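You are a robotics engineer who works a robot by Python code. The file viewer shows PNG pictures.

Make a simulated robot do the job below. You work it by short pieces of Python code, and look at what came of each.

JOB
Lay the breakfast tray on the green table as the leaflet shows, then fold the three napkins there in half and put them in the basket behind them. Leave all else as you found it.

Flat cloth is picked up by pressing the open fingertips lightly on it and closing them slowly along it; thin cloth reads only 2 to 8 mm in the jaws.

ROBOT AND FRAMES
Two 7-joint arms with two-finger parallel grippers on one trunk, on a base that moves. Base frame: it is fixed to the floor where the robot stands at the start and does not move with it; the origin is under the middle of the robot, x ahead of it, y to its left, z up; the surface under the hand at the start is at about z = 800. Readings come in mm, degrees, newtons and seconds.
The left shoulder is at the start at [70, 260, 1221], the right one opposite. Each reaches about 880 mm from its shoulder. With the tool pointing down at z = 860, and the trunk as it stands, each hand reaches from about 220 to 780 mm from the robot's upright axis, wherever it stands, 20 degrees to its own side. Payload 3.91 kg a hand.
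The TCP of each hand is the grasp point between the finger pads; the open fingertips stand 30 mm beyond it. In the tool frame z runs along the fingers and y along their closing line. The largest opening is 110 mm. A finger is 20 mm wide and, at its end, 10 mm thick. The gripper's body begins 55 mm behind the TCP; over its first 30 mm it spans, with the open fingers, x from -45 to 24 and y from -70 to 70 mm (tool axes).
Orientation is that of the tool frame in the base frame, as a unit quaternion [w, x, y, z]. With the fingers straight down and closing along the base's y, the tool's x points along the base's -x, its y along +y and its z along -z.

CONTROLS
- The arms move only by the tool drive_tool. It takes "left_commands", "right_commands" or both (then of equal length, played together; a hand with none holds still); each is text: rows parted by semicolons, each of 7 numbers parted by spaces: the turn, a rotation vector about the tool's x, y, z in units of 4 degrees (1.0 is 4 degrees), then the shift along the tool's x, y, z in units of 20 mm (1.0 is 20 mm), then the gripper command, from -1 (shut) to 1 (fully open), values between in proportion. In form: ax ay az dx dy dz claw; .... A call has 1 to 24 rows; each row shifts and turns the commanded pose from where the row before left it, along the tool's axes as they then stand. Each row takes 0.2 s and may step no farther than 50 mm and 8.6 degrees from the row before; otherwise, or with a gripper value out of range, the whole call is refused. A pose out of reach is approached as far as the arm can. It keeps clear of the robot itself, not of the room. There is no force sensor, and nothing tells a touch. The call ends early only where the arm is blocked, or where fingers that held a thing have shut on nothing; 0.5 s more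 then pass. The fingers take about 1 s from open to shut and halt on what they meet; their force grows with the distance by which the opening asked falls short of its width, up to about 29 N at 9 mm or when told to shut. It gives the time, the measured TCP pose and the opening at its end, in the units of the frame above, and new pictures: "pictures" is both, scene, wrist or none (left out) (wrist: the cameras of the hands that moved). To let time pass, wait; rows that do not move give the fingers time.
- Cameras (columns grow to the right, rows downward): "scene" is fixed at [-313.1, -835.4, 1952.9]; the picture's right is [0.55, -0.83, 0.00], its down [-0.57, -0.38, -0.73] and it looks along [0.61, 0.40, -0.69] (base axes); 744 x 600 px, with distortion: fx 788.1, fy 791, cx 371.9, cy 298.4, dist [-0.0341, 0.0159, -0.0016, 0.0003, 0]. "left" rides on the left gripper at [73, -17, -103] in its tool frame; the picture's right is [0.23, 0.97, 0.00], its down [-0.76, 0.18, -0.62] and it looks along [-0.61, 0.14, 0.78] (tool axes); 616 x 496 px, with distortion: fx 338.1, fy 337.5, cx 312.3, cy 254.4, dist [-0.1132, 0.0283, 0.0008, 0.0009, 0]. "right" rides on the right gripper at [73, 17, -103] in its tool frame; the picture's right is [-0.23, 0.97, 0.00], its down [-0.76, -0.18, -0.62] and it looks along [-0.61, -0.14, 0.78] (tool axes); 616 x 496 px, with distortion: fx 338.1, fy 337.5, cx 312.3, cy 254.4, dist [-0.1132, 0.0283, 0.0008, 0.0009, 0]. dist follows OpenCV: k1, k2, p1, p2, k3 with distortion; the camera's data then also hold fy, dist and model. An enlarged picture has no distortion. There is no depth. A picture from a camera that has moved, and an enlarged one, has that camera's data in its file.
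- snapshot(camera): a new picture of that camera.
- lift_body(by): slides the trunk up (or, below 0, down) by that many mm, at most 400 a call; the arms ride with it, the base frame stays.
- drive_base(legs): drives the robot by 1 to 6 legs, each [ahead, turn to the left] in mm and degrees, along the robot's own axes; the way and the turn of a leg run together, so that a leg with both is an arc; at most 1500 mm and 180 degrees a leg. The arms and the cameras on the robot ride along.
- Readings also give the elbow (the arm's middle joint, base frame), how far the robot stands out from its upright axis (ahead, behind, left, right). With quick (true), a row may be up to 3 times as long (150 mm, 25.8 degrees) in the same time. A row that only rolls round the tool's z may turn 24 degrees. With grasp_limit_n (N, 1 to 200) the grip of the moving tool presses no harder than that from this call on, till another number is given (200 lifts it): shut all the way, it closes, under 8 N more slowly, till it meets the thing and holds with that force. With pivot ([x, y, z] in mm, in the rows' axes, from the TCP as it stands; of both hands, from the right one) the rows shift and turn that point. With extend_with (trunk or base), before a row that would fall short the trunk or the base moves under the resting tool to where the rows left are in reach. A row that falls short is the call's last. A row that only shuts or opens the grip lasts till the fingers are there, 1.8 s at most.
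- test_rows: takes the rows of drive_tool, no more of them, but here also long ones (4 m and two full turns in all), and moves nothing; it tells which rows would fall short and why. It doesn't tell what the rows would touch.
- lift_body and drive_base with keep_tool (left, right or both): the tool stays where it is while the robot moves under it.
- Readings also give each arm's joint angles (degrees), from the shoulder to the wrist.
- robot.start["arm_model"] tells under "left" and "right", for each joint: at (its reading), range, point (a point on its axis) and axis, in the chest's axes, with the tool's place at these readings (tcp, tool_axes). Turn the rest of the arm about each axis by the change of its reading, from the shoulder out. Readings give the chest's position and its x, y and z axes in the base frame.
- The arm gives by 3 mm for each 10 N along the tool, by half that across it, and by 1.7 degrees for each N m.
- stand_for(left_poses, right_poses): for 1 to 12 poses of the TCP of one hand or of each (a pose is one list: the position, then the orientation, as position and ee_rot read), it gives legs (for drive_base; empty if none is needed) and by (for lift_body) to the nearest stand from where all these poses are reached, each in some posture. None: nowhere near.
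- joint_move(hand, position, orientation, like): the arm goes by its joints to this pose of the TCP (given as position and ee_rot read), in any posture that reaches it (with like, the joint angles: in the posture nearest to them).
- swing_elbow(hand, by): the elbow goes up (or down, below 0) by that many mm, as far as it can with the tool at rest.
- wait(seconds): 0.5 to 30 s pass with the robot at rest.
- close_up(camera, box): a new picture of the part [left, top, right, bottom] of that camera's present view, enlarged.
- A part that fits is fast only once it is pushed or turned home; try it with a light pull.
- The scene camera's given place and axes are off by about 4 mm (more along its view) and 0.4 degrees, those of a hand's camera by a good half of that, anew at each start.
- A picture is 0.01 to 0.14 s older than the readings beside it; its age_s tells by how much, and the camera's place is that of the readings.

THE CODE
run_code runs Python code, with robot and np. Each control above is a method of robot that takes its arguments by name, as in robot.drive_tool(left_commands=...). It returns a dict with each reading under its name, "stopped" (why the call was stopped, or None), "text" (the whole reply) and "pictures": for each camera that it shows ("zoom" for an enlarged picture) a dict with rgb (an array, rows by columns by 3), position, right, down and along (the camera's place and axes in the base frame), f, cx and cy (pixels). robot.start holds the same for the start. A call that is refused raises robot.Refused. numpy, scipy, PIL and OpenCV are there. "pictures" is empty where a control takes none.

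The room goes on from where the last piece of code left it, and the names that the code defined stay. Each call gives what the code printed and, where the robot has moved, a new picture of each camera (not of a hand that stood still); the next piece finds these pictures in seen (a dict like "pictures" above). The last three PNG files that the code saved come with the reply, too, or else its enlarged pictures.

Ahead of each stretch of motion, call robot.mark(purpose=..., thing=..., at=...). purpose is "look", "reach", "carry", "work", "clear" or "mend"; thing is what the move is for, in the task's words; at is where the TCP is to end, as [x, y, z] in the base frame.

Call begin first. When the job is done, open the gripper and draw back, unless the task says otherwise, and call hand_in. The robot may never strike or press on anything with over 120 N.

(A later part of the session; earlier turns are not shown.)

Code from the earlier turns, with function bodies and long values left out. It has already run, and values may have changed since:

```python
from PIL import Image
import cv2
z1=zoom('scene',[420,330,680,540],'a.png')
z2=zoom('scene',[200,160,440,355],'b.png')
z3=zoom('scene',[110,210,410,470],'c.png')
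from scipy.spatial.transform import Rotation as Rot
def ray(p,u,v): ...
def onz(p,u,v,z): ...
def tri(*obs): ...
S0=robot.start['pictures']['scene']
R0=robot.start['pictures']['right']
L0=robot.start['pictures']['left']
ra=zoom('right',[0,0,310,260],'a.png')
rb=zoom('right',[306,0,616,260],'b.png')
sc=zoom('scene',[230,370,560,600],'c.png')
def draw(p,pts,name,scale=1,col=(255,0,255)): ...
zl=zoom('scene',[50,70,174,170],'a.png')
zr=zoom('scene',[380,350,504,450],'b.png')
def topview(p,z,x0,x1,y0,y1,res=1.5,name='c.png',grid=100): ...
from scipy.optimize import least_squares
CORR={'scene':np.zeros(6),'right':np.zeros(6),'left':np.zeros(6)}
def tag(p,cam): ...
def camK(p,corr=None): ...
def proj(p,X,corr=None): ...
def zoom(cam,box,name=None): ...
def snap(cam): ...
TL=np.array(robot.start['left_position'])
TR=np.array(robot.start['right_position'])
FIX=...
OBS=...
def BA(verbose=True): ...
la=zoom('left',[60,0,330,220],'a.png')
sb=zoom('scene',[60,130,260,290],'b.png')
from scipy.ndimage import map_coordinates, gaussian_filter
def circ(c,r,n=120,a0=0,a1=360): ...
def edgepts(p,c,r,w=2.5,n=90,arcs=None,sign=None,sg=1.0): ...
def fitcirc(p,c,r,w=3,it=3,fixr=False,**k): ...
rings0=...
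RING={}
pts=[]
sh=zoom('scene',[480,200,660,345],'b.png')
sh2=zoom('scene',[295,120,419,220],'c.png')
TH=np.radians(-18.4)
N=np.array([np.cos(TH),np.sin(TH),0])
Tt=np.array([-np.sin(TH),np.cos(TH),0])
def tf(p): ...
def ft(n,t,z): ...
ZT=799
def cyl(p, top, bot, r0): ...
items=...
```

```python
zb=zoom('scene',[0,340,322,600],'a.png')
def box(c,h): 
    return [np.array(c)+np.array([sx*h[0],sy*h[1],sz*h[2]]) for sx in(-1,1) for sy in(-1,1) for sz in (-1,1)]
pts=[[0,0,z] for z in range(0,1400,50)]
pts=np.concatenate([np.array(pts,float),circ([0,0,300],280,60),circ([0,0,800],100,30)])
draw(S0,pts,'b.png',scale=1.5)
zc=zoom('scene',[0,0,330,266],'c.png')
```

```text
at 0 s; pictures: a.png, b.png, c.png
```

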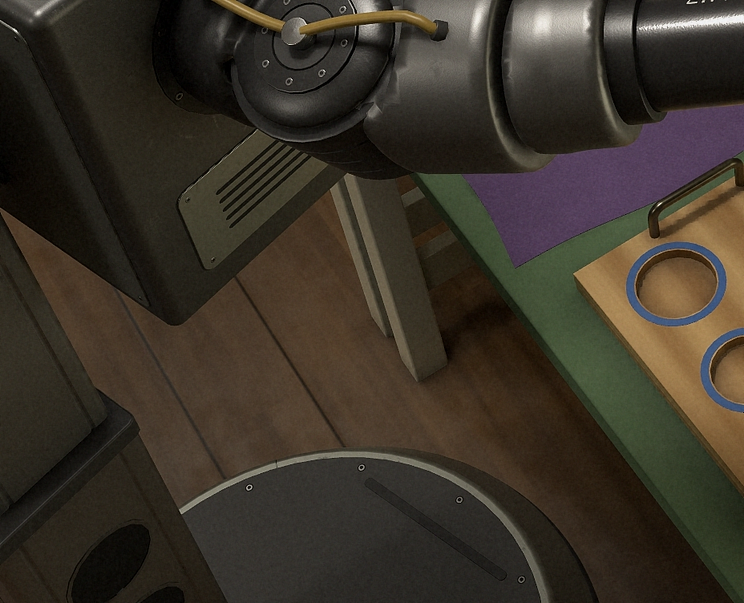

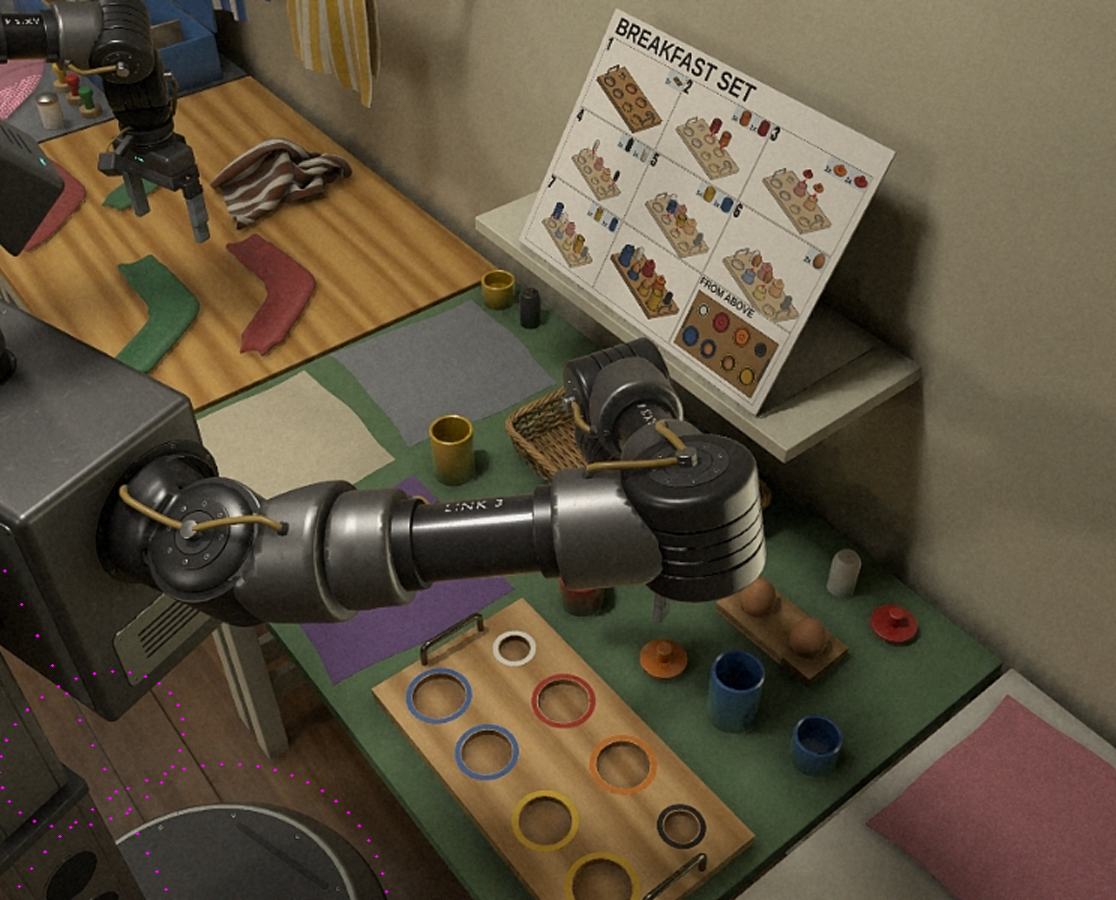

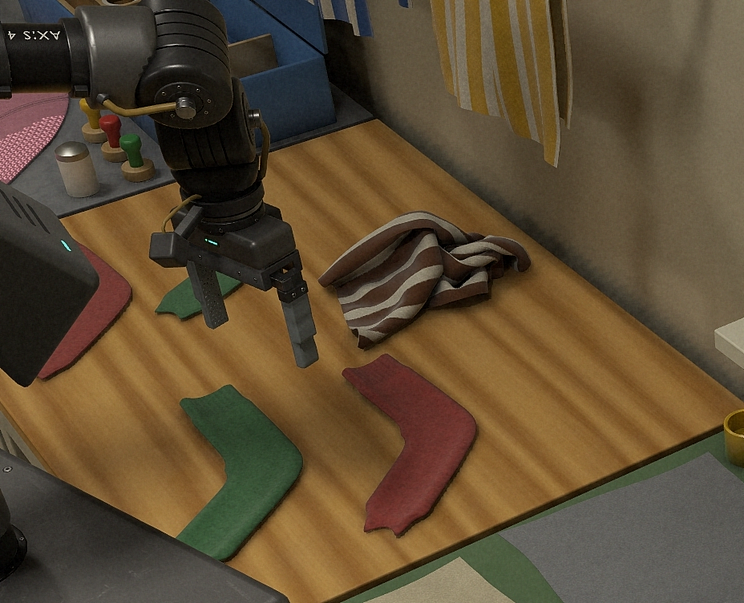

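```python
from scipy.spatial.transform import Slerp
def q2R(q): return Rot.from_quat([q[1],q[2],q[3],q[0]])
def R2q(R): q=R.as_quat();return [float(q[3]),float(q[0]),float(q[1]),float(q[2])]
DOWN=Rot.from_matrix(np.diag([-1.,1,-1]))
def ori(yaw,tilt=0,roll=0,side=0):
    # yaw (deg, relative to table normal), tilt: fingers lean forward along yaw, roll about the fingers
    return Rot.from_euler('z',np.degrees(TH)+yaw,degrees=True)*Rot.from_euler('y',-tilt,degrees=True)*Rot.from_euler('x',side,degrees=True)*DOWN*Rot.from_euler('z',roll,degrees=True)
LAST=dict(robot.start)
CMD={h:[np.array(LAST[h+'_position'],float),q2R(LAST[h+'_ee_rot']),110.] for h in('left','right')}
def meas(h): return np.array(LAST[h+'_position'],float),q2R(LAST[h+'_ee_rot'])
def sync(h): CMD[h][0],CMD[h][1]=meas(h)
def plan(start,wps,v=45,w=7.5,blend=40,n=None,ease=True,endv=None):
    # wps: (pos,Rot or None,grip or None[,speed]) ; gives one pose per row
    Ps=[np.array(start[0],float)];Rs=[start[1]];Gs=[start[2]];Vs=[]
    for wp in wps:
        wp=list(wp)+[None]*(4-len(wp))
        Ps.append(np.array(wp[0],float));Rs.append(wp[1] if wp[1] is not None else Rs[-1]);Gs.append(wp[2] if wp[2] is not None else Gs[-1]);Vs.append(wp[3] or v)
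    m=len(Ps)-1;us=np.linspace(0,m,m*200+1);sl=Slerp(np.arange(m+1),Rot.concatenate(Rs))
    Pa=np.array(Ps);P=np.stack([np.interp(us,np.arange(m+1),Pa[:,k]) for k in range(3)],-1)
    L=np.linalg.norm(np.diff(Pa,axis=0),axis=1)
    for i in range(1,m):
        if L[i-1]<1e-6 or L[i]<1e-6: continue
        b=min(blend,L[i-1]*.5,L[i]*.5);a0=b/L[i-1];a1=b/L[i]
        if b<=0: continue
        A=Pa[i]+(Pa[i-1]-Pa[i])*a0;B=Pa[i]+(Pa[i+1]-Pa[i])*a1
        k=(us>=i-a0)&(us<=i+a1);s=np.where(us[k]<i,.5*(us[k]-(i-a0))/a0,.5+.5*(us[k]-i)/a1)[:,None]
        P[k]=(1-s)**2*A+2*s*(1-s)*Pa[i]+s**2*B
    R=sl(us);G=np.interp(us,np.arange(m+1),Gs)
    seg=np.minimum((us[:-1]+1e-9).astype(int),m-1)
    dt=np.maximum(np.linalg.norm(np.diff(P,axis=0),axis=1)/np.array(Vs)[seg],np.degrees((R[:-1].inv()*R[1:]).magnitude())/w)+1e-7
    t=np.concatenate([[0],np.cumsum(dt)]);Tt_=t[-1]
    nn=n or max(1,int(np.ceil(Tt_+(1.2 if ease and Tt_>.5 else 0))))
    wt=np.ones(nn)
    if ease and nn>=3: wt[0]=.5;wt[-1]=.35
    ts=np.cumsum(wt)/wt.sum()*Tt_
    uu=np.clip(np.interp(ts,t,us),0,m)
    return [(np.array([np.interp(u,us,P[:,k]) for k in range(3)]),sl(u),float(np.interp(u,us,G))) for u in uu]
def rows(start,poses):
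    p,R=start[0],start[1];out=[]
    for q,Q,g in poses:
        d=R.inv().apply(q-p)/20;a=np.degrees((R.inv()*Q).as_rotvec())/4
        out.append(' '.join('%.4f'%x for x in [*a,*d,np.clip(g/55-1,-1,1)]));p,R=q,Q
    return '; '.join(out)
def report(hs=('left','right')):
    for h in hs:
        p,R=meas(h)
        print(h,'ntz',tf(p),'err',tf(p-CMD[h][0]),'rot err %.2f'%np.degrees((R.inv()*CMD[h][1]).magnitude()),'grip',LAST[h+'_grip_width'],'elbow',tf(LAST[h+'_elbow']),'J',LAST[h+'_joint angles'])
def play(left=None,right=None,quiet=False,**kw):
    d={h:ps for h,ps in(('left',left),('right',right)) if ps}
    n=max(len(p) for p in d.values())
    for h in d: d[h]=list(d[h])+[d[h][-1]]*(n-len(d[h]))
    k=int(np.ceil(n/24));sz=int(np.ceil(n/k))
    for i in range(0,n,sz):
        r=robot.drive_tool(**{h+'_commands':rows(CMD[h],ps[i:i+sz]) for h,ps in d.items()},**kw)
        LAST.update(r)
        for h,ps in d.items(): CMD[h]=list(ps[i:i+sz][-1])
        if r['stopped']:
            print('STOPPED',r['stopped']);print(r['text']);report(d)
            for h in d: sync(h)
            raise RuntimeError('stopped')
    if not quiet: report(d)
    return r
def go(h,wps,kw={},**k): return play(**{h:plan(CMD[h],wps,**k)},**kw)
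def grip(h,g,**kw): return play(**{h:[(CMD[h][0],CMD[h][1],g)]},**kw)
def test(h,wps,start=None):
    st=CMD[h];ps=[];R=st[1]
    for wp in wps:
        R=wp[1] if len(wp)>1 and wp[1] is not None else R
        ps.append((np.array(wp[0],float),R,st[2]))
    r=robot.test_rows(**{h+'_commands':rows(st,ps)});print(r['text']);return r
def mark(p,thing,at): robot.mark(purpose=p,thing=thing,at=[round(float(a),1) for a in at])
r=test('right',[(ft(553,-184,930),ori(0)),(ft(553,-184,858),),(ft(553,-184,930),),(ft(445,-289,930),),(ft(445,-289,862),)])
print(r.keys())
r=test('right',[(ft(700,-445,930),ori(0,25)),(ft(831,-445,900),),(ft(831,-445,840),)])
r=test('right',[(ft(700,-445,930),ori(0,40)),(ft(831,-445,900),),(ft(831,-445,840),)])
c,w=ray(zb,175,324);print('chest corner',c+w*(-160-c[1])/w[1])
c,w=ray(zb,138,425);print('col corner',[c+w*(y-c[1])/w[1] for y in(-60,-80,-100)])
```

```text
every row is in reach
dict_keys(['stopped', 'text', 'every row is in reach', 'pictures'])
every row is in reach
every row is in reach
chest corner [ -34.4 -160.  1027. ]
col corner [array([-45.7, -60. , 832.4]), array([-52.5, -80. , 861.3]), array([ -59.4, -100. ,  890.2])]
at 0 s; pictures: scene
```

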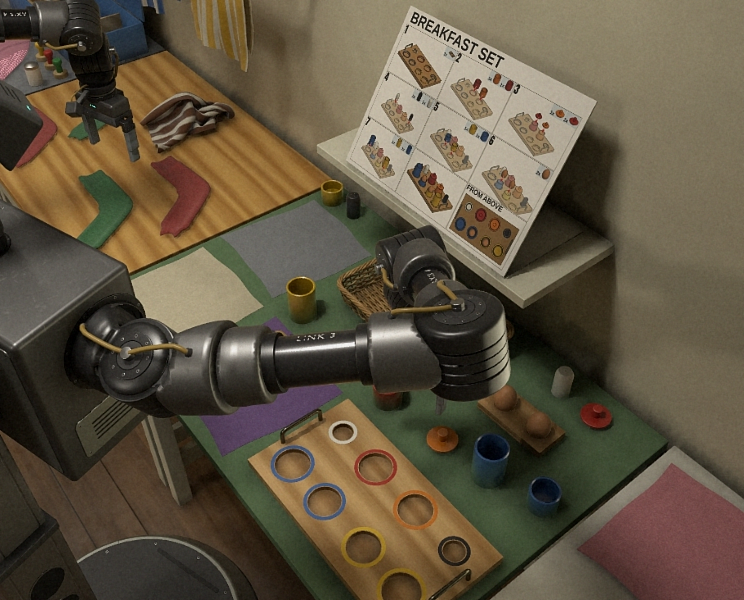

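```python
mark('reach','red jar',ft(553,-184,858))
r=go('right',[(ft(551,-184,925),ori(0),84)])
print(r['text'])
S1=snap('scene');R1=snap('right')
```

```text
right ntz [ 550.7 -183.9  924.5] err [-0.3  0.1 -0.5] rot err 0.27 grip 84.0 elbow [ 485.5 -388.6 1284. ] J [106.8, 47.5, -123.5, 114.1, -66.5, 2.0, 171.9]
clock: 1.3
left_position: [562.1, 392.7, 1061.1]
left_ee_rot: [0.0, 0.0, 1.0, 0.0]
left_grip_width: 109.9
left_joint angles: [122.5, 39.4, -129.8, 88.2, -73.0, 25.0, 134.0]
left_elbow: [340.0, 482.0, 1370.0]
right_position: [464.5, -348.3, 924.5]
right_ee_rot: [-0.001, 0.158, 0.987, -0.001]
right_grip_width: 84.0
right_joint angles: [106.8, 47.5, -123.5, 114.1, -66.5, 2.0, 171.9]
right_elbow: [338.0, -522.0, 1284.0]
right joints allow a turn about the tool's z of: [0.0, -340.0]
trunk travel left (down, up): [-731.0, 209.0]
robot x, y, heading: [-2.2, 4.8, -0.0]
stands out: [620.0, 280.0, 570.0, 600.0]
chest position: [-0.1, -0.1, 1221.1]
chest axes: [[1.0, -0.0001, 0.0001], [0.0001, 1.0, 0.0001], [-0.0001, -0.0001, 1.0]]
at 1 s; pictures: scene, right
```

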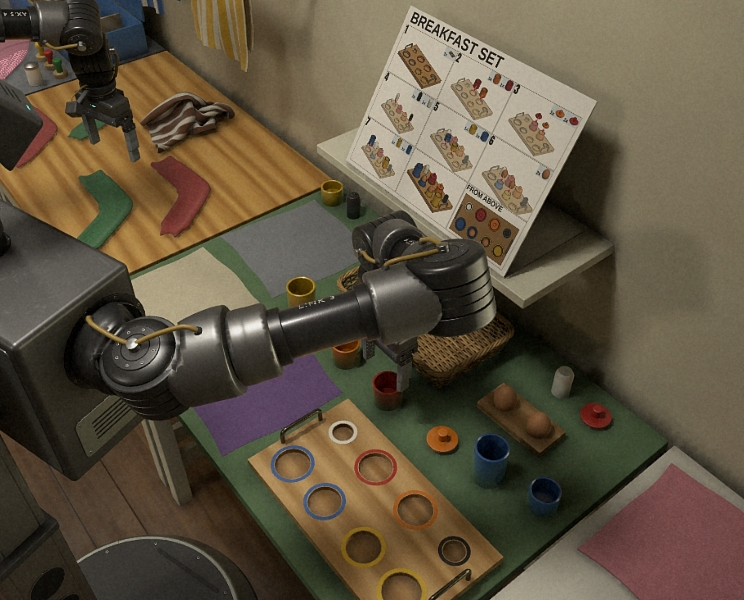

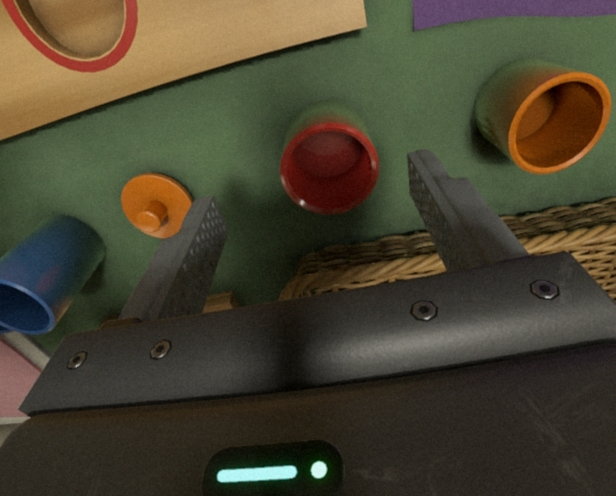

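```python
s1a=zoom('scene',[310,325,434,425],'a.png')
r1a=zoom('right',[240,80,420,225],'b.png')
r1b=zoom('right',[340,0,616,200],'c.png')
print('red',tri((R1,330,167),(S1,388,382)),'orange',tri((R1,561,122),(rb,533,400)))
```

```text
red (array([ 477.1, -344.3,  848.6]), [1.7, 1.7]) orange (array([ 518.1, -219.1,  845.4]), [0.2, 0.2])
at 1 s; pictures: a.png, b.png, c.png
```

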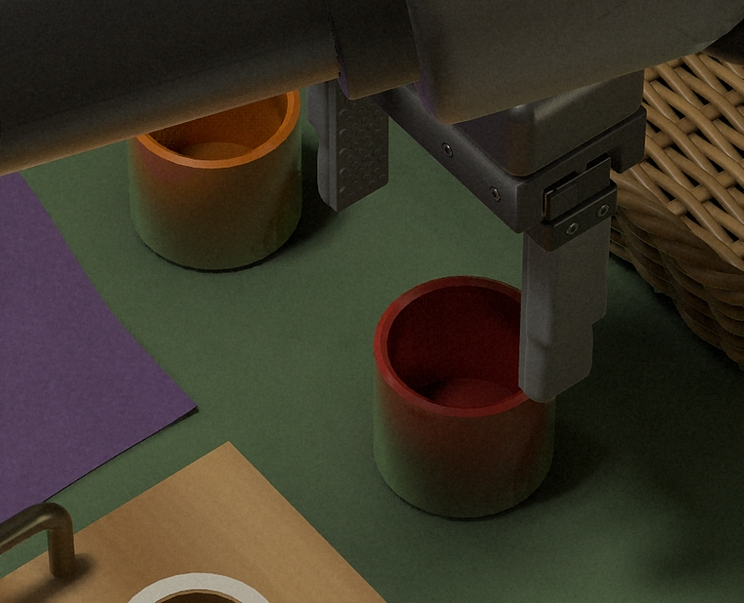

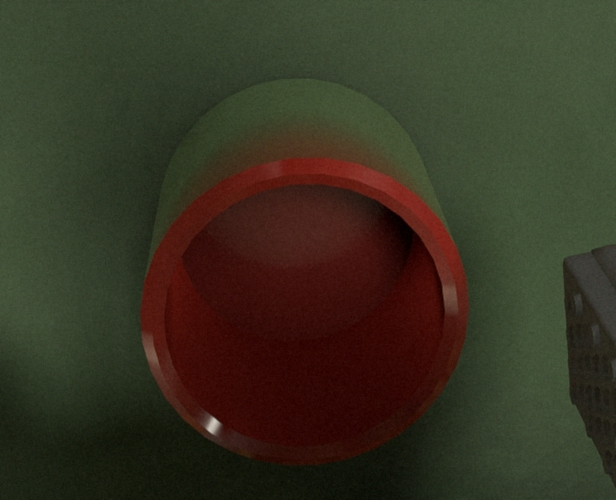

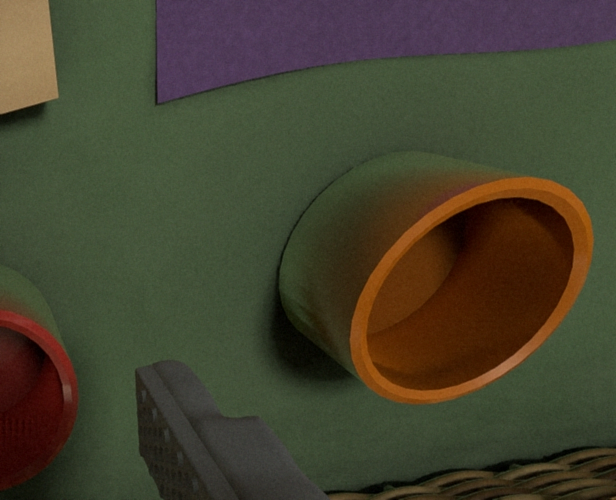

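```python
def rays(p,uv,corr=None):
    K,d,R,c=camK(p,corr)
    xy=cv2.undistortPointsIter(np.array(uv,float).reshape(-1,1,2),K,d,None,None,(3,50,1e-9)).reshape(-1,2)
    return c,np.c_[xy,np.ones(len(xy))]@R
def onzs(p,uv,z,corr=None):
    c,w=rays(p,uv,corr);return c+w*((z-c[2])/w[:,2])[:,None]
CIR={}  # name -> dict(x=[cx,cy,z,r], obs=[(p,uv,sigma_mm)], zg=group)
def addc(name,p,c,r,s=.3,zg=None,**k):
    c,r,e,uv=fitcirc(p,c,r,**k)
    Q=onzs(p,uv,c[2]);ok=np.abs(np.linalg.norm(Q[:,:2]-c[:2],axis=1)-r)<max(.5,3*e)
    CIR.setdefault(name,dict(x=np.r_[c,r],obs=[],zg=zg))['obs'].append((p,uv[ok],s))
    print(name,p['cam'],tf(c),round(r,2),'e %.2f'%e,ok.sum(),len(ok));return c,r
def toolpt(h,v): p,R=meas(h);return p+R.apply(v)
def BA(verbose=True):
    names=list(OBS);X0=[tri(*[o[:3] for o in OBS[n]])[0] for n in names];cn=list(CIR)
    sig=np.array([.4,.4,.4,4,4,6]+[.24,.24,.24,2.3,2.3,2.3]*2);o=18+3*len(names)
    def un(x): return {'scene':x[:6],'right':x[6:12],'left':x[12:18]}
    def f(x):
        c=un(x);r=[x[:18]/sig]
        for p,u,v,X,s in FIX: r.append((proj(p,X,c)[0]-[u,v])/s)
        for p,u,v,X,s in TOOLFIX: r.append((proj(p,X,c)[0]-[u,v])/s)
        for i,n in enumerate(names):
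            for p,u,v,s in OBS[n]: r.append((proj(p,x[18+3*i:21+3*i],c)[0]-[u,v])/s)
        zs={}
        for i,n in enumerate(names):
            if n in ZG: zs.setdefault(ZG[n],[]).append(x[20+3*i])
        for i,n in enumerate(cn):
            y=x[o+4*i:o+4*i+4]
            if CIR[n]['zg']: zs.setdefault(CIR[n]['zg'],[]).append(y[2])
            for p,uv,s in CIR[n]['obs']:
                Q=onzs(p,uv,y[2],c);r.append((np.linalg.norm(Q[:,:2]-y[:2],axis=1)-y[3])/s*np.sqrt(4/len(uv)))
        for g,z in zs.items(): r.append((np.array(z)-np.mean(z))/(.15 if g!='cloth' else .7))
        return np.concatenate(r)
    x0=np.concatenate([CORR['scene'],CORR['right'],CORR['left']]+X0+[CIR[n]['x'] for n in cn])
    s=least_squares(f,x0,loss='soft_l1',f_scale=2,max_nfev=40,x_scale='jac')
    CORR.update(un(s.x))
    P={n:s.x[18+3*i:21+3*i] for i,n in enumerate(names)}
    for i,n in enumerate(cn): CIR[n]['x']=s.x[o+4*i:o+4*i+4]
    if verbose:
        for k,v in CORR.items(): print(k,np.round(v,2).tolist())
        for n in names: print(n,tf(P[n]),[np.round(proj(p,P[n])[0]-[u,v],1).tolist() for p,u,v,s_ in OBS[n]])
        print([np.round(proj(p,X)[0]-[u,v],1).tolist() for p,u,v,X,s_ in FIX+TOOLFIX])
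        for n in cn:
            y=CIR[n]['x'];print(n,tf(y[:3]),round(y[3],2),[round(float(np.sqrt(np.mean((np.linalg.norm(onzs(p,uv,y[2])[:,:2]-y[:2],axis=1)-y[3])**2))),2) for p,uv,s_ in CIR[n]['obs']])
    return P
TOOLFIX=[];ZG={'purple':'cloth','bec':'cloth','grc':'cloth','traycFL':'tray'}
OBS['purple']=[(rb,394,227,1),(s1a,198,408,2),(r1b,157,104,1)]
OBS['traycFL']=[(rb,359,209,1),(s1a,230,441,2),(r1b,58.5,98,1)]
for k in ('btum','bcup','oliddisc'): OBS.pop(k)
OBS['olidknob'].append((R1,149,222,1))
OBS['bec']=[(la,253,266,1),(sb,533,436,1)];OBS.pop('grc')
OBS['sock1']=[(la,471,267,1.5),(sb,375,396,2)]
FIX+= [(s1a,338,211,toolpt('right',[10,42,30]),3),(s1a,388,183,toolpt('right',[-10,42,30]),3)]
for n,(c,r) in RING.items(): addc(n,sc,c,r,s=.25,zg='tray',w=1.5)
addc('red',R0,RING['red'][0],36.4,s=.3,w=3,arcs=[(290,60)])
addc('orange',R0,RING['orange'][0],36.4,s=.3,w=3,arcs=[(320,70)])
addc('white',R0,RING['white'][0],25.4,s=.3,w=3,arcs=[(280,80)])
addc('red',R1,RING['red'][0],36.4,s=.3,w=3,arcs=[(280,60)])
zj=847
addc('rjar',r1a,onz(r1a,305,311,zj),26,w=1.5,sign=[-1,1,0])
addc('rjar',s1a,onz(s1a,464,346,zj),26,w=1.5,sign=[-1,1,0],arcs=[(20,230)])
addc('ojar',r1b,onz(r1b,472,291,zj),26,w=2,sign=[-1,0,0])
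addc('ojar',rb,onz(rb,533,400,zj),26,w=2,sign=[-1,0,0])
P=BA()
y=CIR['rjar']['x'];y2=CIR['ojar']['x']
pts=np.concatenate([circ(y[:3],y[3],40),circ([y[0],y[1],799],y[3],40),circ(y2[:3],y2[3],40),circ([y2[0],y2[1],799],y2[3],40)])
draw(s1a,pts,'a.png');draw(r1a,pts,'b.png');draw(r1b,pts,'c.png')
```

```text
white scene [ 444.7 -196.   819. ] 25.43 e 0.07 90 90
red scene [ 444.7 -289.1  819. ] 36.42 e 0.08 90 90
orange scene [ 444.9 -393.2  819. ] 36.44 e 0.14 88 90
black scene [ 445.1 -486.2  819. ] 25.45 e 0.07 90 90
bluT scene [ 337.6 -196.1  819. ] 37.46 e 0.08 89 90
bluC scene [ 337.8 -289.1  819. ] 34.96 e 0.08 90 90
yelC scene [ 338.  -393.1  819. ] 34.92 e 0.07 90 90
yelT scene [ 338.1 -486.2  819. ] 37.43 e 0.08 61 61
red right [ 444.5 -291.8  819. ] 36.67 e 0.07 33 33
orange right [ 444.4 -397.   819. ] 37.19 e 0.07 22 22
white right [ 444.2 -198.1  819. ] 25.68 e 0.07 41 41
red right [ 443.1 -292.2  819. ] 37.26 e 0.07 34 34
rjar right [ 561.  -177.1  847. ] 26.55 e 0.29 63 80
rjar scene [ 559.1 -175.9  847. ] 24.2 e 0.30 37 43
ojar right [559.1 -46.3 847. ] 25.51 e 0.43 56 60
ojar right [562.4 -46.9 847. ] 28.15 e 0.10 73 81
scene [-0.27, 0.3, -0.06, -5.72, 2.95, -0.96]
right [0.95, -0.28, 0.03, 1.69, 5.7, 5.8]
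left [-0.18, 0.14, -0.04, 1.39, 2.22, 1.4]
purple [ 508.6 -112.5  798.4] [[0.3, 1.8], [-1.5, -0.1], [-0.6, -0.5]]
traycFL [ 499.6 -141.7  818.5] [[0.9, 1.4], [-1.4, -2.6], [-1.4, -0.3]]
olidknob [ 581.1 -311.1  825.5] [[0.1, 1.8], [-1.1, 1.3], [-0.2, -0.1]]
bec [512.3 424.7 799. ] [[0.1, 0.3], [-0.0, 0.6]]
sock1 [454.1 519.5 799.5] [[0.1, -0.1], [0.3, -0.2]]
[[-0.1, 0.5], [1.3, -0.8], [1.2, 2.0], [2.1, -0.8], [-3.5, 0.7], [-8.6, -2.6], [-4.0, 1.1], [-1.8, -1.4]]
white [ 446.  -197.1  818.6] 25.53 [0.16, 0.18]
red [ 446.1 -290.4  818.6] 36.61 [0.13, 0.16, 0.2]
orange [ 446.2 -394.8  818.6] 36.6 [0.18, 0.13]
black [ 446.4 -488.1  818.6] 25.58 [0.11]
bluT [ 338.4 -197.4  818.6] 37.6 [0.15]
bluC [ 338.6 -290.6  818.6] 35.09 [0.13]
yelC [ 338.8 -394.8  818.6] 35.06 [0.12]
yelT [ 338.9 -488.2  818.6] 37.59 [0.13]
rjar [ 563.1 -176.8  845.6] 25.77 [0.52, 0.89]
ojar [564.6 -43.7 840.6] 26.98 [1.34, 1.14]
at 1 s; pictures: a.png, b.png, c.png
```

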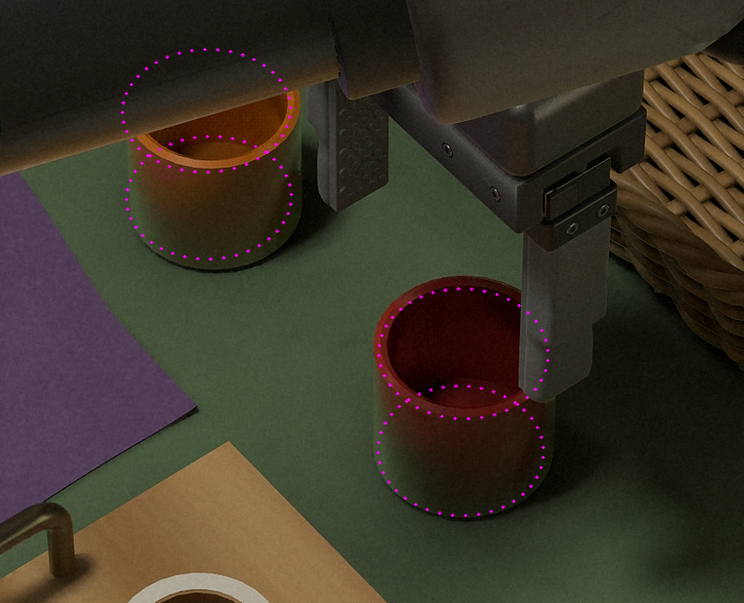

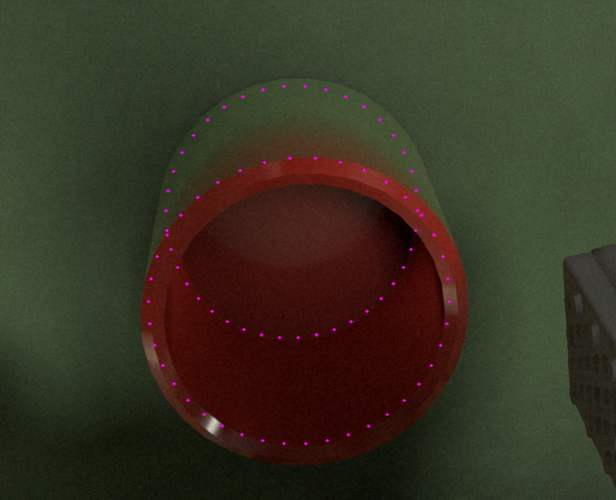

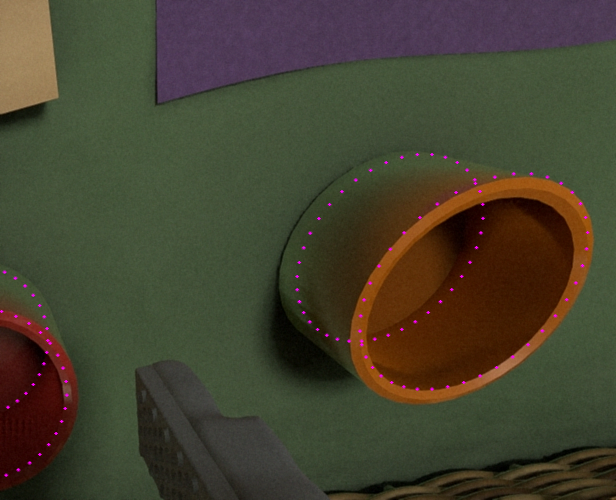

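```python
for k in('rjar','ojar'): CIR.pop(k)
CORR['right'][:]=0
def circ_from(p,uv,z):
    Q=onzs(p,uv,z)[:,:2];A=np.c_[2*Q,np.ones(len(Q))];s=np.linalg.lstsq(A,(Q**2).sum(1),rcond=None)[0]
    return np.array([s[0],s[1],z]),float(np.sqrt(s[2]+s[0]**2+s[1]**2))
def fitcirc(p,c,r,w=3,it=3,fixr=False,**k):
    c=np.array(c,float)
    for _ in range(it):
        uv=edgepts(p,c,r,w,**k)
        Q=onzs(p,uv,c[2])[:,:2]
        s=least_squares(lambda x:np.linalg.norm(Q-x[:2],axis=1)-(r if fixr else x[2]),[c[0],c[1],r],loss='cauchy',f_scale=.3)
        c[:2]=s.x[:2];r=r if fixr else s.x[2];w=max(1.0,w*.6)
    return c,r,float(np.median(np.abs(s.fun))),uv
addc('rjar',r1a,*circ_from(r1a,[(305,184),(165,315),(305,443),(444,310)],zj),w=1)
addc('rjar',s1a,*circ_from(s1a,[(387,346),(464,287),(464,407)],zj),w=1,arcs=[(20,250)])
addc('ojar',r1b,*circ_from(r1b,[(351,340),(420,404),(594,240),(535,177)],zj),w=1)
addc('ojar',rb,*circ_from(rb,[(461,420),(510,455),(604,375),(565,345)],zj),w=1)
P=BA()
f1=zoom('right',[380,130,484,214],'a.png');f2=zoom('right',[160,180,264,264],'b.png')
tp=[toolpt('right',[x,y,30]) for x in(-10,10) for y in(-52,-42,42,52)]
draw(f1,tp,'a.png');draw(f2,tp,'b.png')
print(proj(f1,tp),proj(f2,tp))
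y=CIR['rjar']['x'];y2=CIR['ojar']['x']
pts=np.concatenate([circ(y[:3],y[3],40),circ([y[0],y[1],799],27,40),circ(y2[:3],y2[3],40),circ([y2[0],y2[1],799],y2[3],40),tp])
draw(s1a,pts,'c.png')
```

```text
rjar right [ 561.  -175.9  847. ] 24.31 e 0.05 90 90
rjar scene [ 564.9 -176.3  847. ] 24.45 e 0.11 56 57
ojar right [560.  -46.1 847. ] 28.32 e 0.09 84 90
ojar right [559.7 -47.7 847. ] 28.06 e 0.09 80 85
scene [-0.35, 0.12, 0.04, -1.72, 1.1, 2.9]
right [-0.2, 0.06, 0.17, 0.93, 1.56, 2.69]
left [-0.12, 0.09, -0.04, 0.89, 1.45, 0.81]
purple [ 508.  -111.8  800. ] [[-0.7, 0.2], [-1.6, -3.0], [-0.2, -0.3]]
traycFL [ 498.9 -140.7  818.7] [[-0.2, -0.2], [-2.7, -3.1], [-0.4, 0.2]]
olidknob [ 580.5 -310.4  826.5] [[-0.2, 0.2], [0.1, -0.2], [0.0, -0.3]]
bec [510.9 423.5 800.3] [[0.0, 0.2], [-0.1, 0.4]]
sock1 [452.9 518.1 800.9] [[0.2, -0.2], [0.5, -0.3]]
[[-0.5, 0.5], [1.0, -1.0], [0.7, 1.7], [1.7, -1.3], [-0.8, 2.1], [-6.0, -1.2], [-1.8, 1.5], [0.6, -1.3]]
white [ 445.8 -196.2  818.7] 25.49 [0.14, 0.14]
red [ 445.8 -289.4  818.7] 36.47 [0.13, 0.14, 0.16]
orange [ 446.1 -393.6  818.7] 36.51 [0.17, 0.13]
black [ 446.3 -486.7  818.7] 25.5 [0.11]
bluT [ 338.5 -196.4  818.7] 37.52 [0.15]
bluC [ 338.7 -289.5  818.7] 35.0 [0.12]
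yelC [ 339.  -393.6  818.7] 34.97 [0.12]
yelT [ 339.2 -486.8  818.7] 37.5 [0.13]
rjar [ 564.4 -175.4  846.7] 24.3 [0.09, 0.21]
ojar [563.7 -46.1 847. ] 28.2 [0.14, 0.18]
[[ -955.8   616.5]
 [ -847.    594.3]
 [  149.4   390.6]
 [  278.9   364.1]
 [-1061.1   417.3]
 [ -944.3   391.3]
 [  133.1   151.5]
 [  274.1   120.1]] [[ 298.1  330. ]
 [ 409.5  307.2]
 [1429.9   98.6]
 [1562.5   71.5]
 [ 190.3  126. ]
 [ 309.9   99.4]
 [1413.2 -146.2]
 [1557.6 -178.4]]
at 1 s; pictures: a.png, b.png, c.png
```

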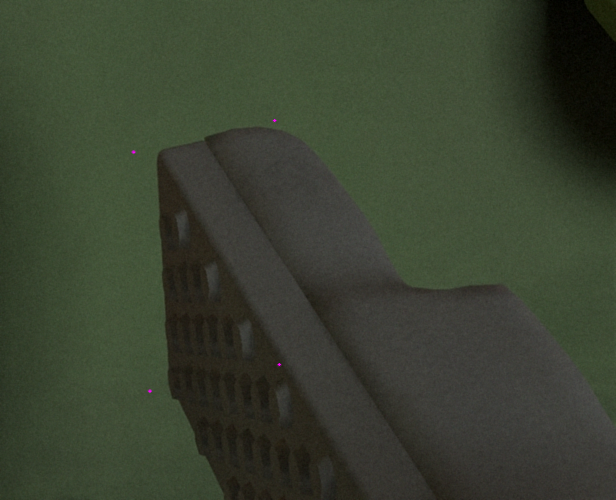

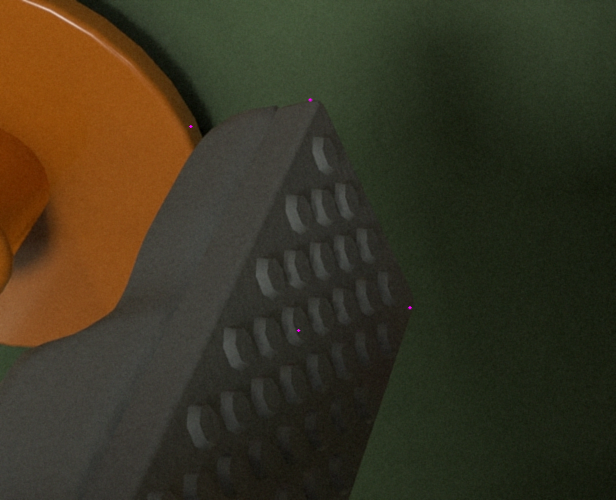

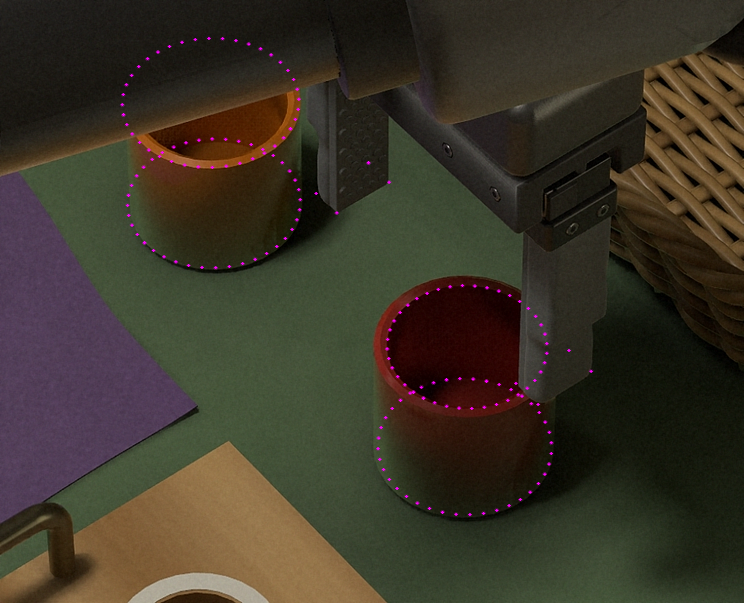

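```python
TOOLFIX=[(f1,158,151,toolpt('right',[10,42.6,30]),4),(f1,170,395,toolpt('right',[-10,42.6,30]),4),(f2,322,100,toolpt('right',[10,-42.6,30]),4),(f2,413,310,toolpt('right',[-10,-42.6,30]),4)]
FIX=[f for f in FIX if f[0] is not zr]
P=BA()
h1=zoom('right',[0,0,150,120],'a.png')
h2=zoom('scene',[312,410,436,510],'b.png')
y=CIR['red']['x']
for p in(h1,h2):
    rr=np.arange(24,40,.25);prof=[]
    for r_ in rr:
        uv=proj(p,circ(y[:3],r_,20,-60,0) if p is h1 else circ(y[:3],r_,20,0,70))
        prof.append([map_coordinates(p['rgb'][...,k].astype(float),[uv[:,1],uv[:,0]],order=1).mean() for k in range(3)])
    print([(float(a),int(b[0]),int(b[1])) for a,b in zip(rr,prof)])
```

```text
scene [-0.4, 0.07, 0.06, -0.13, 0.45, 1.51]
right [-0.08, 0.17, 0.14, -0.47, 1.8, 2.53]
left [-0.08, 0.07, -0.03, 0.75, 1.05, 0.54]
purple [ 507.4 -112.7  800.1] [[-0.7, 0.1], [-2.2, -2.7], [-0.2, -0.1]]
traycFL [ 498.3 -141.7  818.9] [[-0.2, -0.4], [-3.1, -2.8], [-0.4, 0.4]]
olidknob [ 580.3 -311.3  826.3] [[-0.2, 0.2], [-0.0, -0.1], [0.0, -0.2]]
bec [510.3 423.  800.4] [[-0.0, 0.2], [-0.1, 0.4]]
sock1 [452.3 517.5 801.1] [[0.2, -0.2], [0.6, -0.4]]
[[0.2, 0.2], [1.7, -1.3], [1.1, 1.3], [2.1, -1.8], [-3.0, -0.4], [-0.6, -3.2], [-2.0, 0.5], [0.1, -4.5], [-4.4, 1.6], [3.0, -0.7]]
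white [ 445.4 -197.3  819. ] 25.48 [0.15, 0.16]
red [ 445.5 -290.5  818.9] 36.47 [0.13, 0.18, 0.18]
orange [ 445.9 -394.7  818.9] 36.55 [0.18, 0.15]
black [ 446.1 -487.8  818.9] 25.51 [0.11]
bluT [ 338.1 -197.4  818.9] 37.53 [0.15]
bluC [ 338.3 -290.5  818.9] 35.02 [0.12]
yelC [ 338.7 -394.7  818.9] 34.99 [0.12]
yelT [ 338.9 -487.9  818.9] 37.52 [0.13]
rjar [ 564.  -176.4  846.9] 24.26 [0.1, 0.22]
ojar [563.  -46.9 847.2] 28.22 [0.14, 0.19]
[(24.0, 121, 92), (24.25, 120, 90), (24.5, 118, 89), (24.75, 117, 89), (25.0, 114, 86), (25.25, 112, 83), (25.5, 110, 82), (25.75, 109, 81), (26.0, 108, 81), (26.25, 107, 80), (26.5, 107, 79), (26.75, 106, 79), (27.0, 106, 78), (27.25, 105, 78), (27.5, 107, 79), (27.75, 108, 79), (28.0, 109, 81), (28.25, 111, 82), (28.5, 112, 83), (28.75, 115, 85), (29.0, 118, 87), (29.25, 136, 104), (29.5, 159, 127), (29.75, 163, 131), (30.0, 163, 131), (30.25, 165, 128), (30.5, 143, 82), (30.75, 136, 50), (31.0, 140, 49), (31.25, 140, 49), (31.5, 139, 48), (31.75, 139, 48), (32.0, 139, 47), (32.25, 139, 47), (32.5, 139, 48), (32.75, 139, 48), (33.0, 138, 47), (33.25, 139, 48), (33.5, 139, 48), (33.75, 139, 48), (34.0, 139, 47), (34.25, 139, 48), (34.5, 138, 47), (34.75, 139, 48), (35.0, 138, 47), (35.25, 139, 48), (35.5, 138, 47), (35.75, 138, 48), (36.0, 138, 48), (36.25, 134, 50), (36.5, 146, 85), (36.75, 163, 126), (37.0, 160, 127), (37.25, 159, 127), (37.5, 159, 127), (37.75, 159, 127), (38.0, 158, 126), (38.25, 158, 126), (38.5, 158, 125), (38.75, 158, 125), (39.0, 157, 125), (39.25, 157, 125), (39.5, 156, 124), (39.75, 156, 124)]
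[(24.0, 63, 40), (24.25, 63, 40), (24.5, 64, 41), (24.75, 64, 41), (25.0, 65, 41), (25.25, 65, 42), (25.5, 66, 42), (25.75, 67, 43), (26.0, 68, 44), (26.25, 69, 45), (26.5, 69, 45), (26.75, 70, 46), (27.0, 71, 47), (27.25, 72, 47), (27.5, 72, 47), (27.75, 73, 47), (28.0, 74, 48), (28.25, 74, 49), (28.5, 73, 46), (28.75, 75, 47), (29.0, 99, 70), (29.25, 130, 99), (29.5, 150, 118), (29.75, 156, 121), (30.0, 151, 110), (30.25, 136, 85), (30.5, 119, 54), (30.75, 124, 48), (31.0, 132, 49), (31.25, 135, 49), (31.5, 135, 48), (31.75, 136, 48), (32.0, 136, 48), (32.25, 136, 48), (32.5, 136, 48), (32.75, 136, 48), (33.0, 136, 48), (33.25, 136, 48), (33.5, 136, 48), (33.75, 136, 48), (34.0, 136, 49), (34.25, 137, 49), (34.5, 137, 49), (34.75, 136, 49), (35.0, 136, 48), (35.25, 136, 48), (35.5, 136, 48), (35.75, 133, 47), (36.0, 129, 47), (36.25, 129, 56), (36.5, 141, 81), (36.75, 155, 108), (37.0, 157, 118), (37.25, 152, 117), (37.5, 151, 117), (37.75, 151, 117), (38.0, 151, 118), (38.25, 150, 117), (38.5, 150, 118), (38.75, 151, 118), (39.0, 151, 117), (39.25, 150, 117), (39.5, 150, 117), (39.75, 150, 117)]
at 1 s; pictures: a.png, b.png
```

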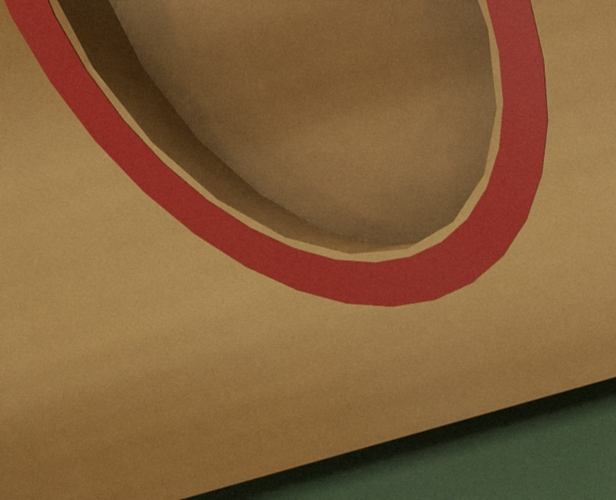

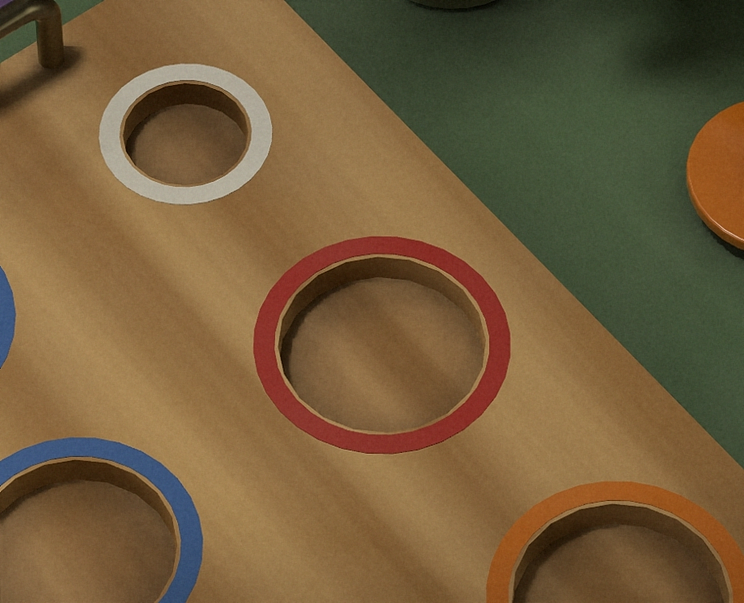

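```python
def C(name): return CIR[name]['x'][:3].copy()
def at(c,z): return np.array([c[0],c[1],z],float)
c=C('rjar')
mark('reach','red jar',at(c,848))
go('right',[(at(c,885),ori(15),76,35),(at(c,848),None,76,25)],blend=15)
Rg=snap('right');Sg=snap('scene')
g=zoom('right',[190,120,450,330]);draw(g,circ(c,24.3,40),'a.png')
print(fitcirc(g,c,24.3,w=1.5)[:3],tf(fitcirc(g,c,24.3,w=1.5)[0]))
grip('right',0,grasp_limit_n=15)
```

```text
right ntz [ 564.6 -176.3  847.5] err [ 0.7  0.1 -0.5] rot err 0.23 grip 75.9 elbow [ 498.5 -370.6 1225. ] J [93.8, 45.1, -120.6, 104.6, -62.4, -4.0, 151.1]
(array([ 479.9, -345.8,  846.9]), np.float64(24.44373579995373), 0.04892679372875364) [ 564.5 -176.6  846.9]
right ntz [ 563.8 -175.9  848.1] err [-0.2  0.4  0.1] rot err 0.23 grip 54.5 elbow [ 498.8 -371.6 1225. ] J [93.8, 45.1, -120.6, 104.8, -62.5, -4.1, 151.3]
at 5 s; pictures: scene, right, a.png
```

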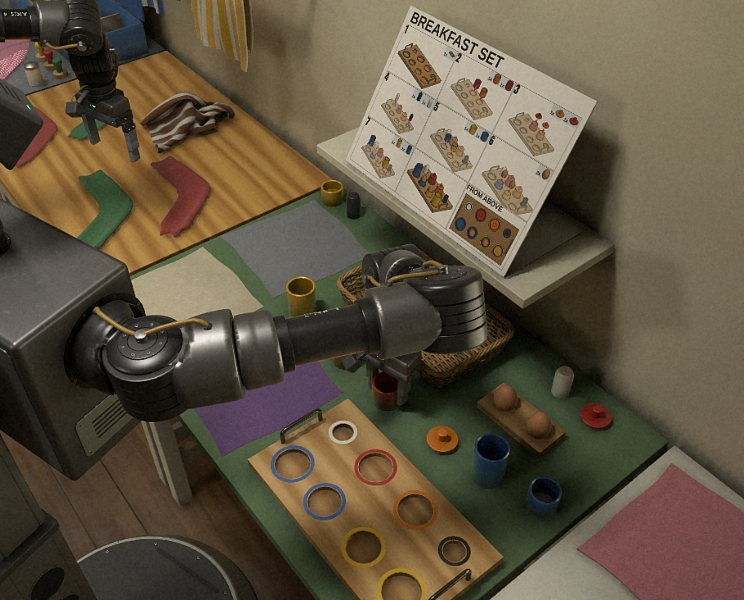

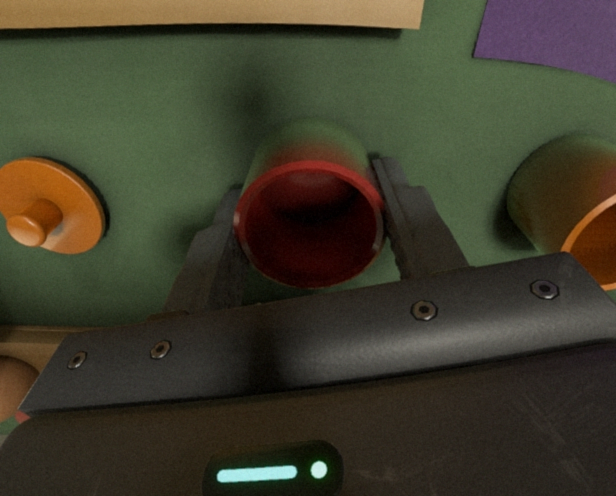

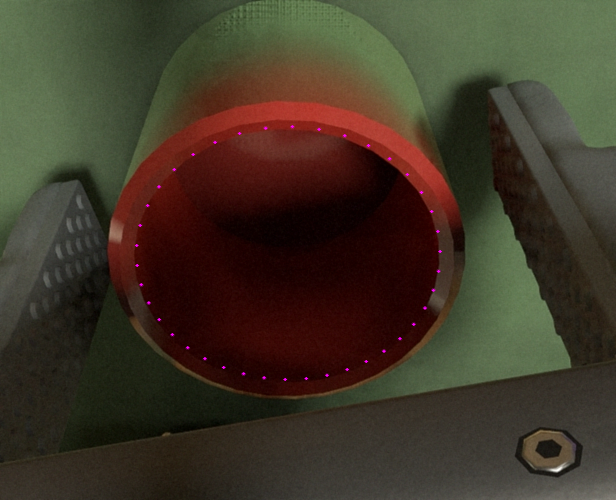

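```python
lidA=zoom('right',[0,135,160,275]);cornA=zoom('right',[380,0,560,120]);ojA=zoom('right',[470,110,616,300])
c0=C('rjar');h=C('red')
mark('carry','red jar',at(h,858))
go('right',[(at(c0,897),None,0,35),(at(h,897),None,0),(at(h,875),None,0,25)],blend=25)
hA=zoom('right',[170,40,470,300],'a.png')
sA=zoom('scene',[312,400,436,500],'b.png')
Image.fromarray(lidA['rgb']).save('c.png')
```

```text
right ntz [ 445.1 -290.7  875.4] err [-0.4 -0.2  0.4] rot err 0.27 grip 54.5 elbow [ 405.7 -503.7 1229. ] J [98.9, 69.7, -123.1, 132.1, -69.2, -13.8, 152.2]
at 7 s; pictures: scene, right, a.png, b.png, c.png
```

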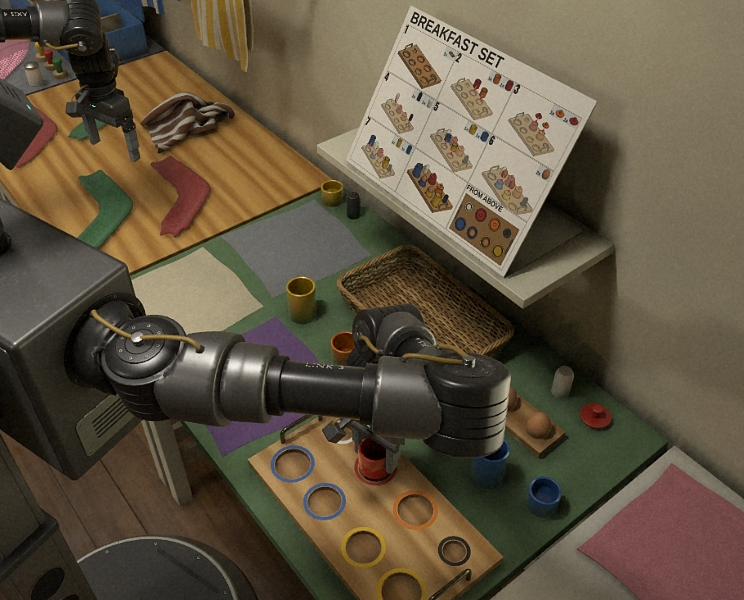

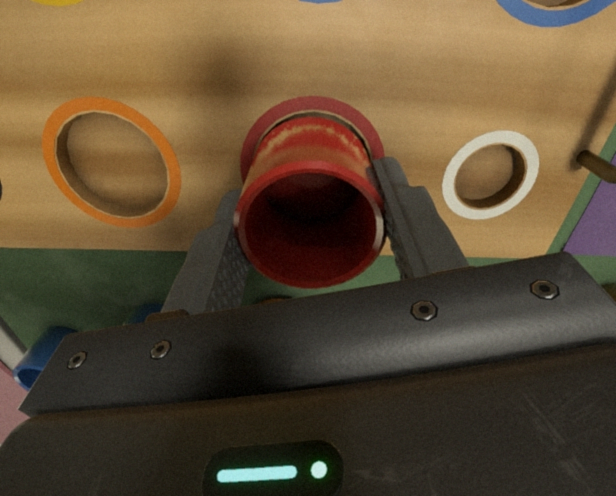

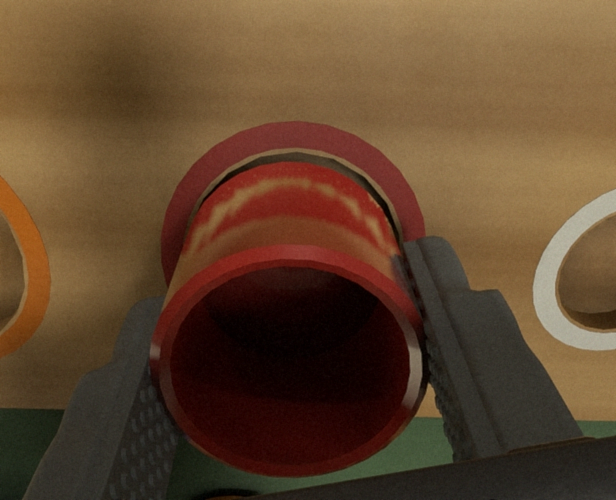

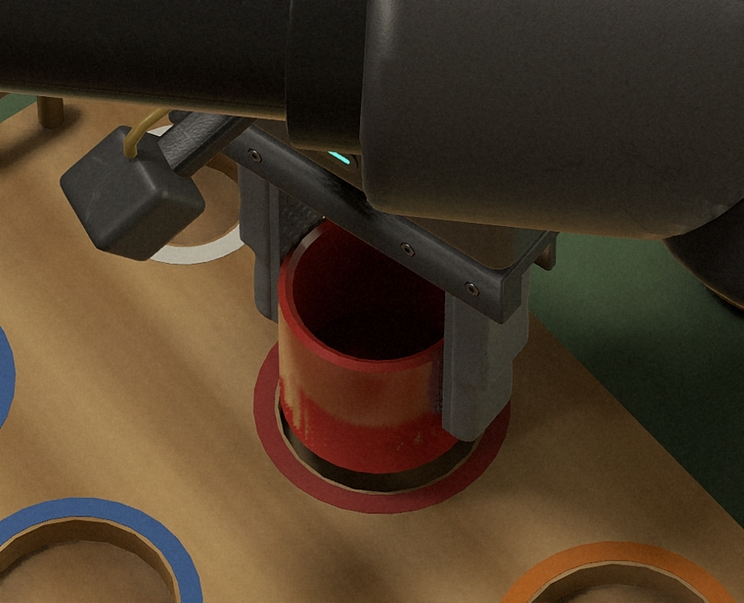

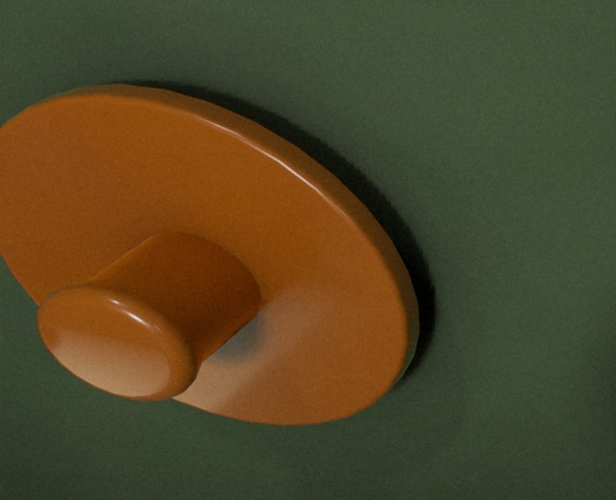

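```python
hO=zoom('right',[20,70,220,240]);hW=zoom('right',[420,110,560,230])
addc('red',hA,C('red'),36.5,s=.2,w=2,arcs=[(100,250)])
addc('orange',hO,C('orange'),36.5,s=.2,w=2)
addc('white',hW,C('white'),25.5,s=.2,w=2)
P=BA()
p,R=meas('right');zt=p[2]-848.1+846.9
cj,rj,e,uv=fitcirc(hA,at(p,zt),24.3,w=1.5);print('jar rim (hand)',tf(cj),rj,e,'tcp',tf(p))
cs,rs,e,uv=fitcirc(sA,at(p,zt),24.3,w=1.5,arcs=[(120,250)],fixr=True);print('jar rim (scene)',tf(cs),rs,e)
pts=np.concatenate([circ(cj,24.3,40),circ(at(cj,zt-47),28.1,40),circ(C('red'),29.3,40)])
draw(hA,pts,'a.png');draw(sA,pts,'b.png')
bk=zoom('scene',[320,220,530,390],'c.png');S2=snap('scene')
```

```text
red right [ 445.6 -290.4  818.9] 36.42 e 0.05 38 38
orange right [ 446.2 -394.6  818.9] 36.55 e 0.05 90 90
white right [ 445.5 -197.   819. ] 25.55 e 0.04 90 90
scene [-0.38, 0.04, 0.06, 0.6, 0.83, 2.71]
right [-0.11, 0.19, 0.17, -0.51, 1.73, 2.57]
left [-0.08, 0.07, -0.03, 0.69, 1.04, 0.5]
purple [ 507.4 -112.7  800.3] [[-0.6, 0.1], [-1.9, -2.6], [-0.2, -0.1]]
traycFL [ 498.4 -141.7  819.2] [[-0.1, -0.4], [-2.9, -2.7], [-0.4, 0.4]]
olidknob [ 580.3 -311.2  826.6] [[-0.0, 0.2], [-0.0, 0.0], [-0.0, -0.1]]
bec [510.3 422.9 800.6] [[-0.0, 0.2], [-0.1, 0.3]]
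sock1 [452.2 517.4 801.2] [[0.2, -0.2], [0.6, -0.4]]
[[0.0, 0.0], [1.5, -1.5], [0.9, 1.1], [1.9, -2.0], [-2.8, 0.0], [-0.4, -2.8], [-1.9, 0.2], [0.2, -4.8], [-4.7, 1.7], [2.9, -0.6]]
white [ 445.4 -197.2  819.2] 25.49 [0.15, 0.22, 0.06]
red [ 445.6 -290.3  819.2] 36.42 [0.14, 0.2, 0.21, 0.07]
orange [ 446.  -394.4  819.2] 36.48 [0.18, 0.14, 0.1]
black [ 446.2 -487.5  819.2] 25.48 [0.11]
bluT [ 338.3 -197.3  819.2] 37.5 [0.15]
bluC [ 338.6 -290.4  819.2] 34.99 [0.12]
yelC [ 338.9 -394.5  819.2] 34.95 [0.12]
yelT [ 339.1 -487.7  819.2] 37.48 [0.13]
rjar [ 563.9 -176.4  847.2] 24.23 [0.1, 0.23]
ojar [563.  -47.1 847.5] 28.19 [0.13, 0.19]
jar rim (hand) [ 445.6 -291.2  874.2] 24.520146019087502 0.05000735711030124 tcp [ 445.1 -290.7  875.4]
jar rim (scene) [ 445.7 -289.6  874.2] 24.3 0.043597431614269766
at 7 s; pictures: a.png, b.png, c.png
```

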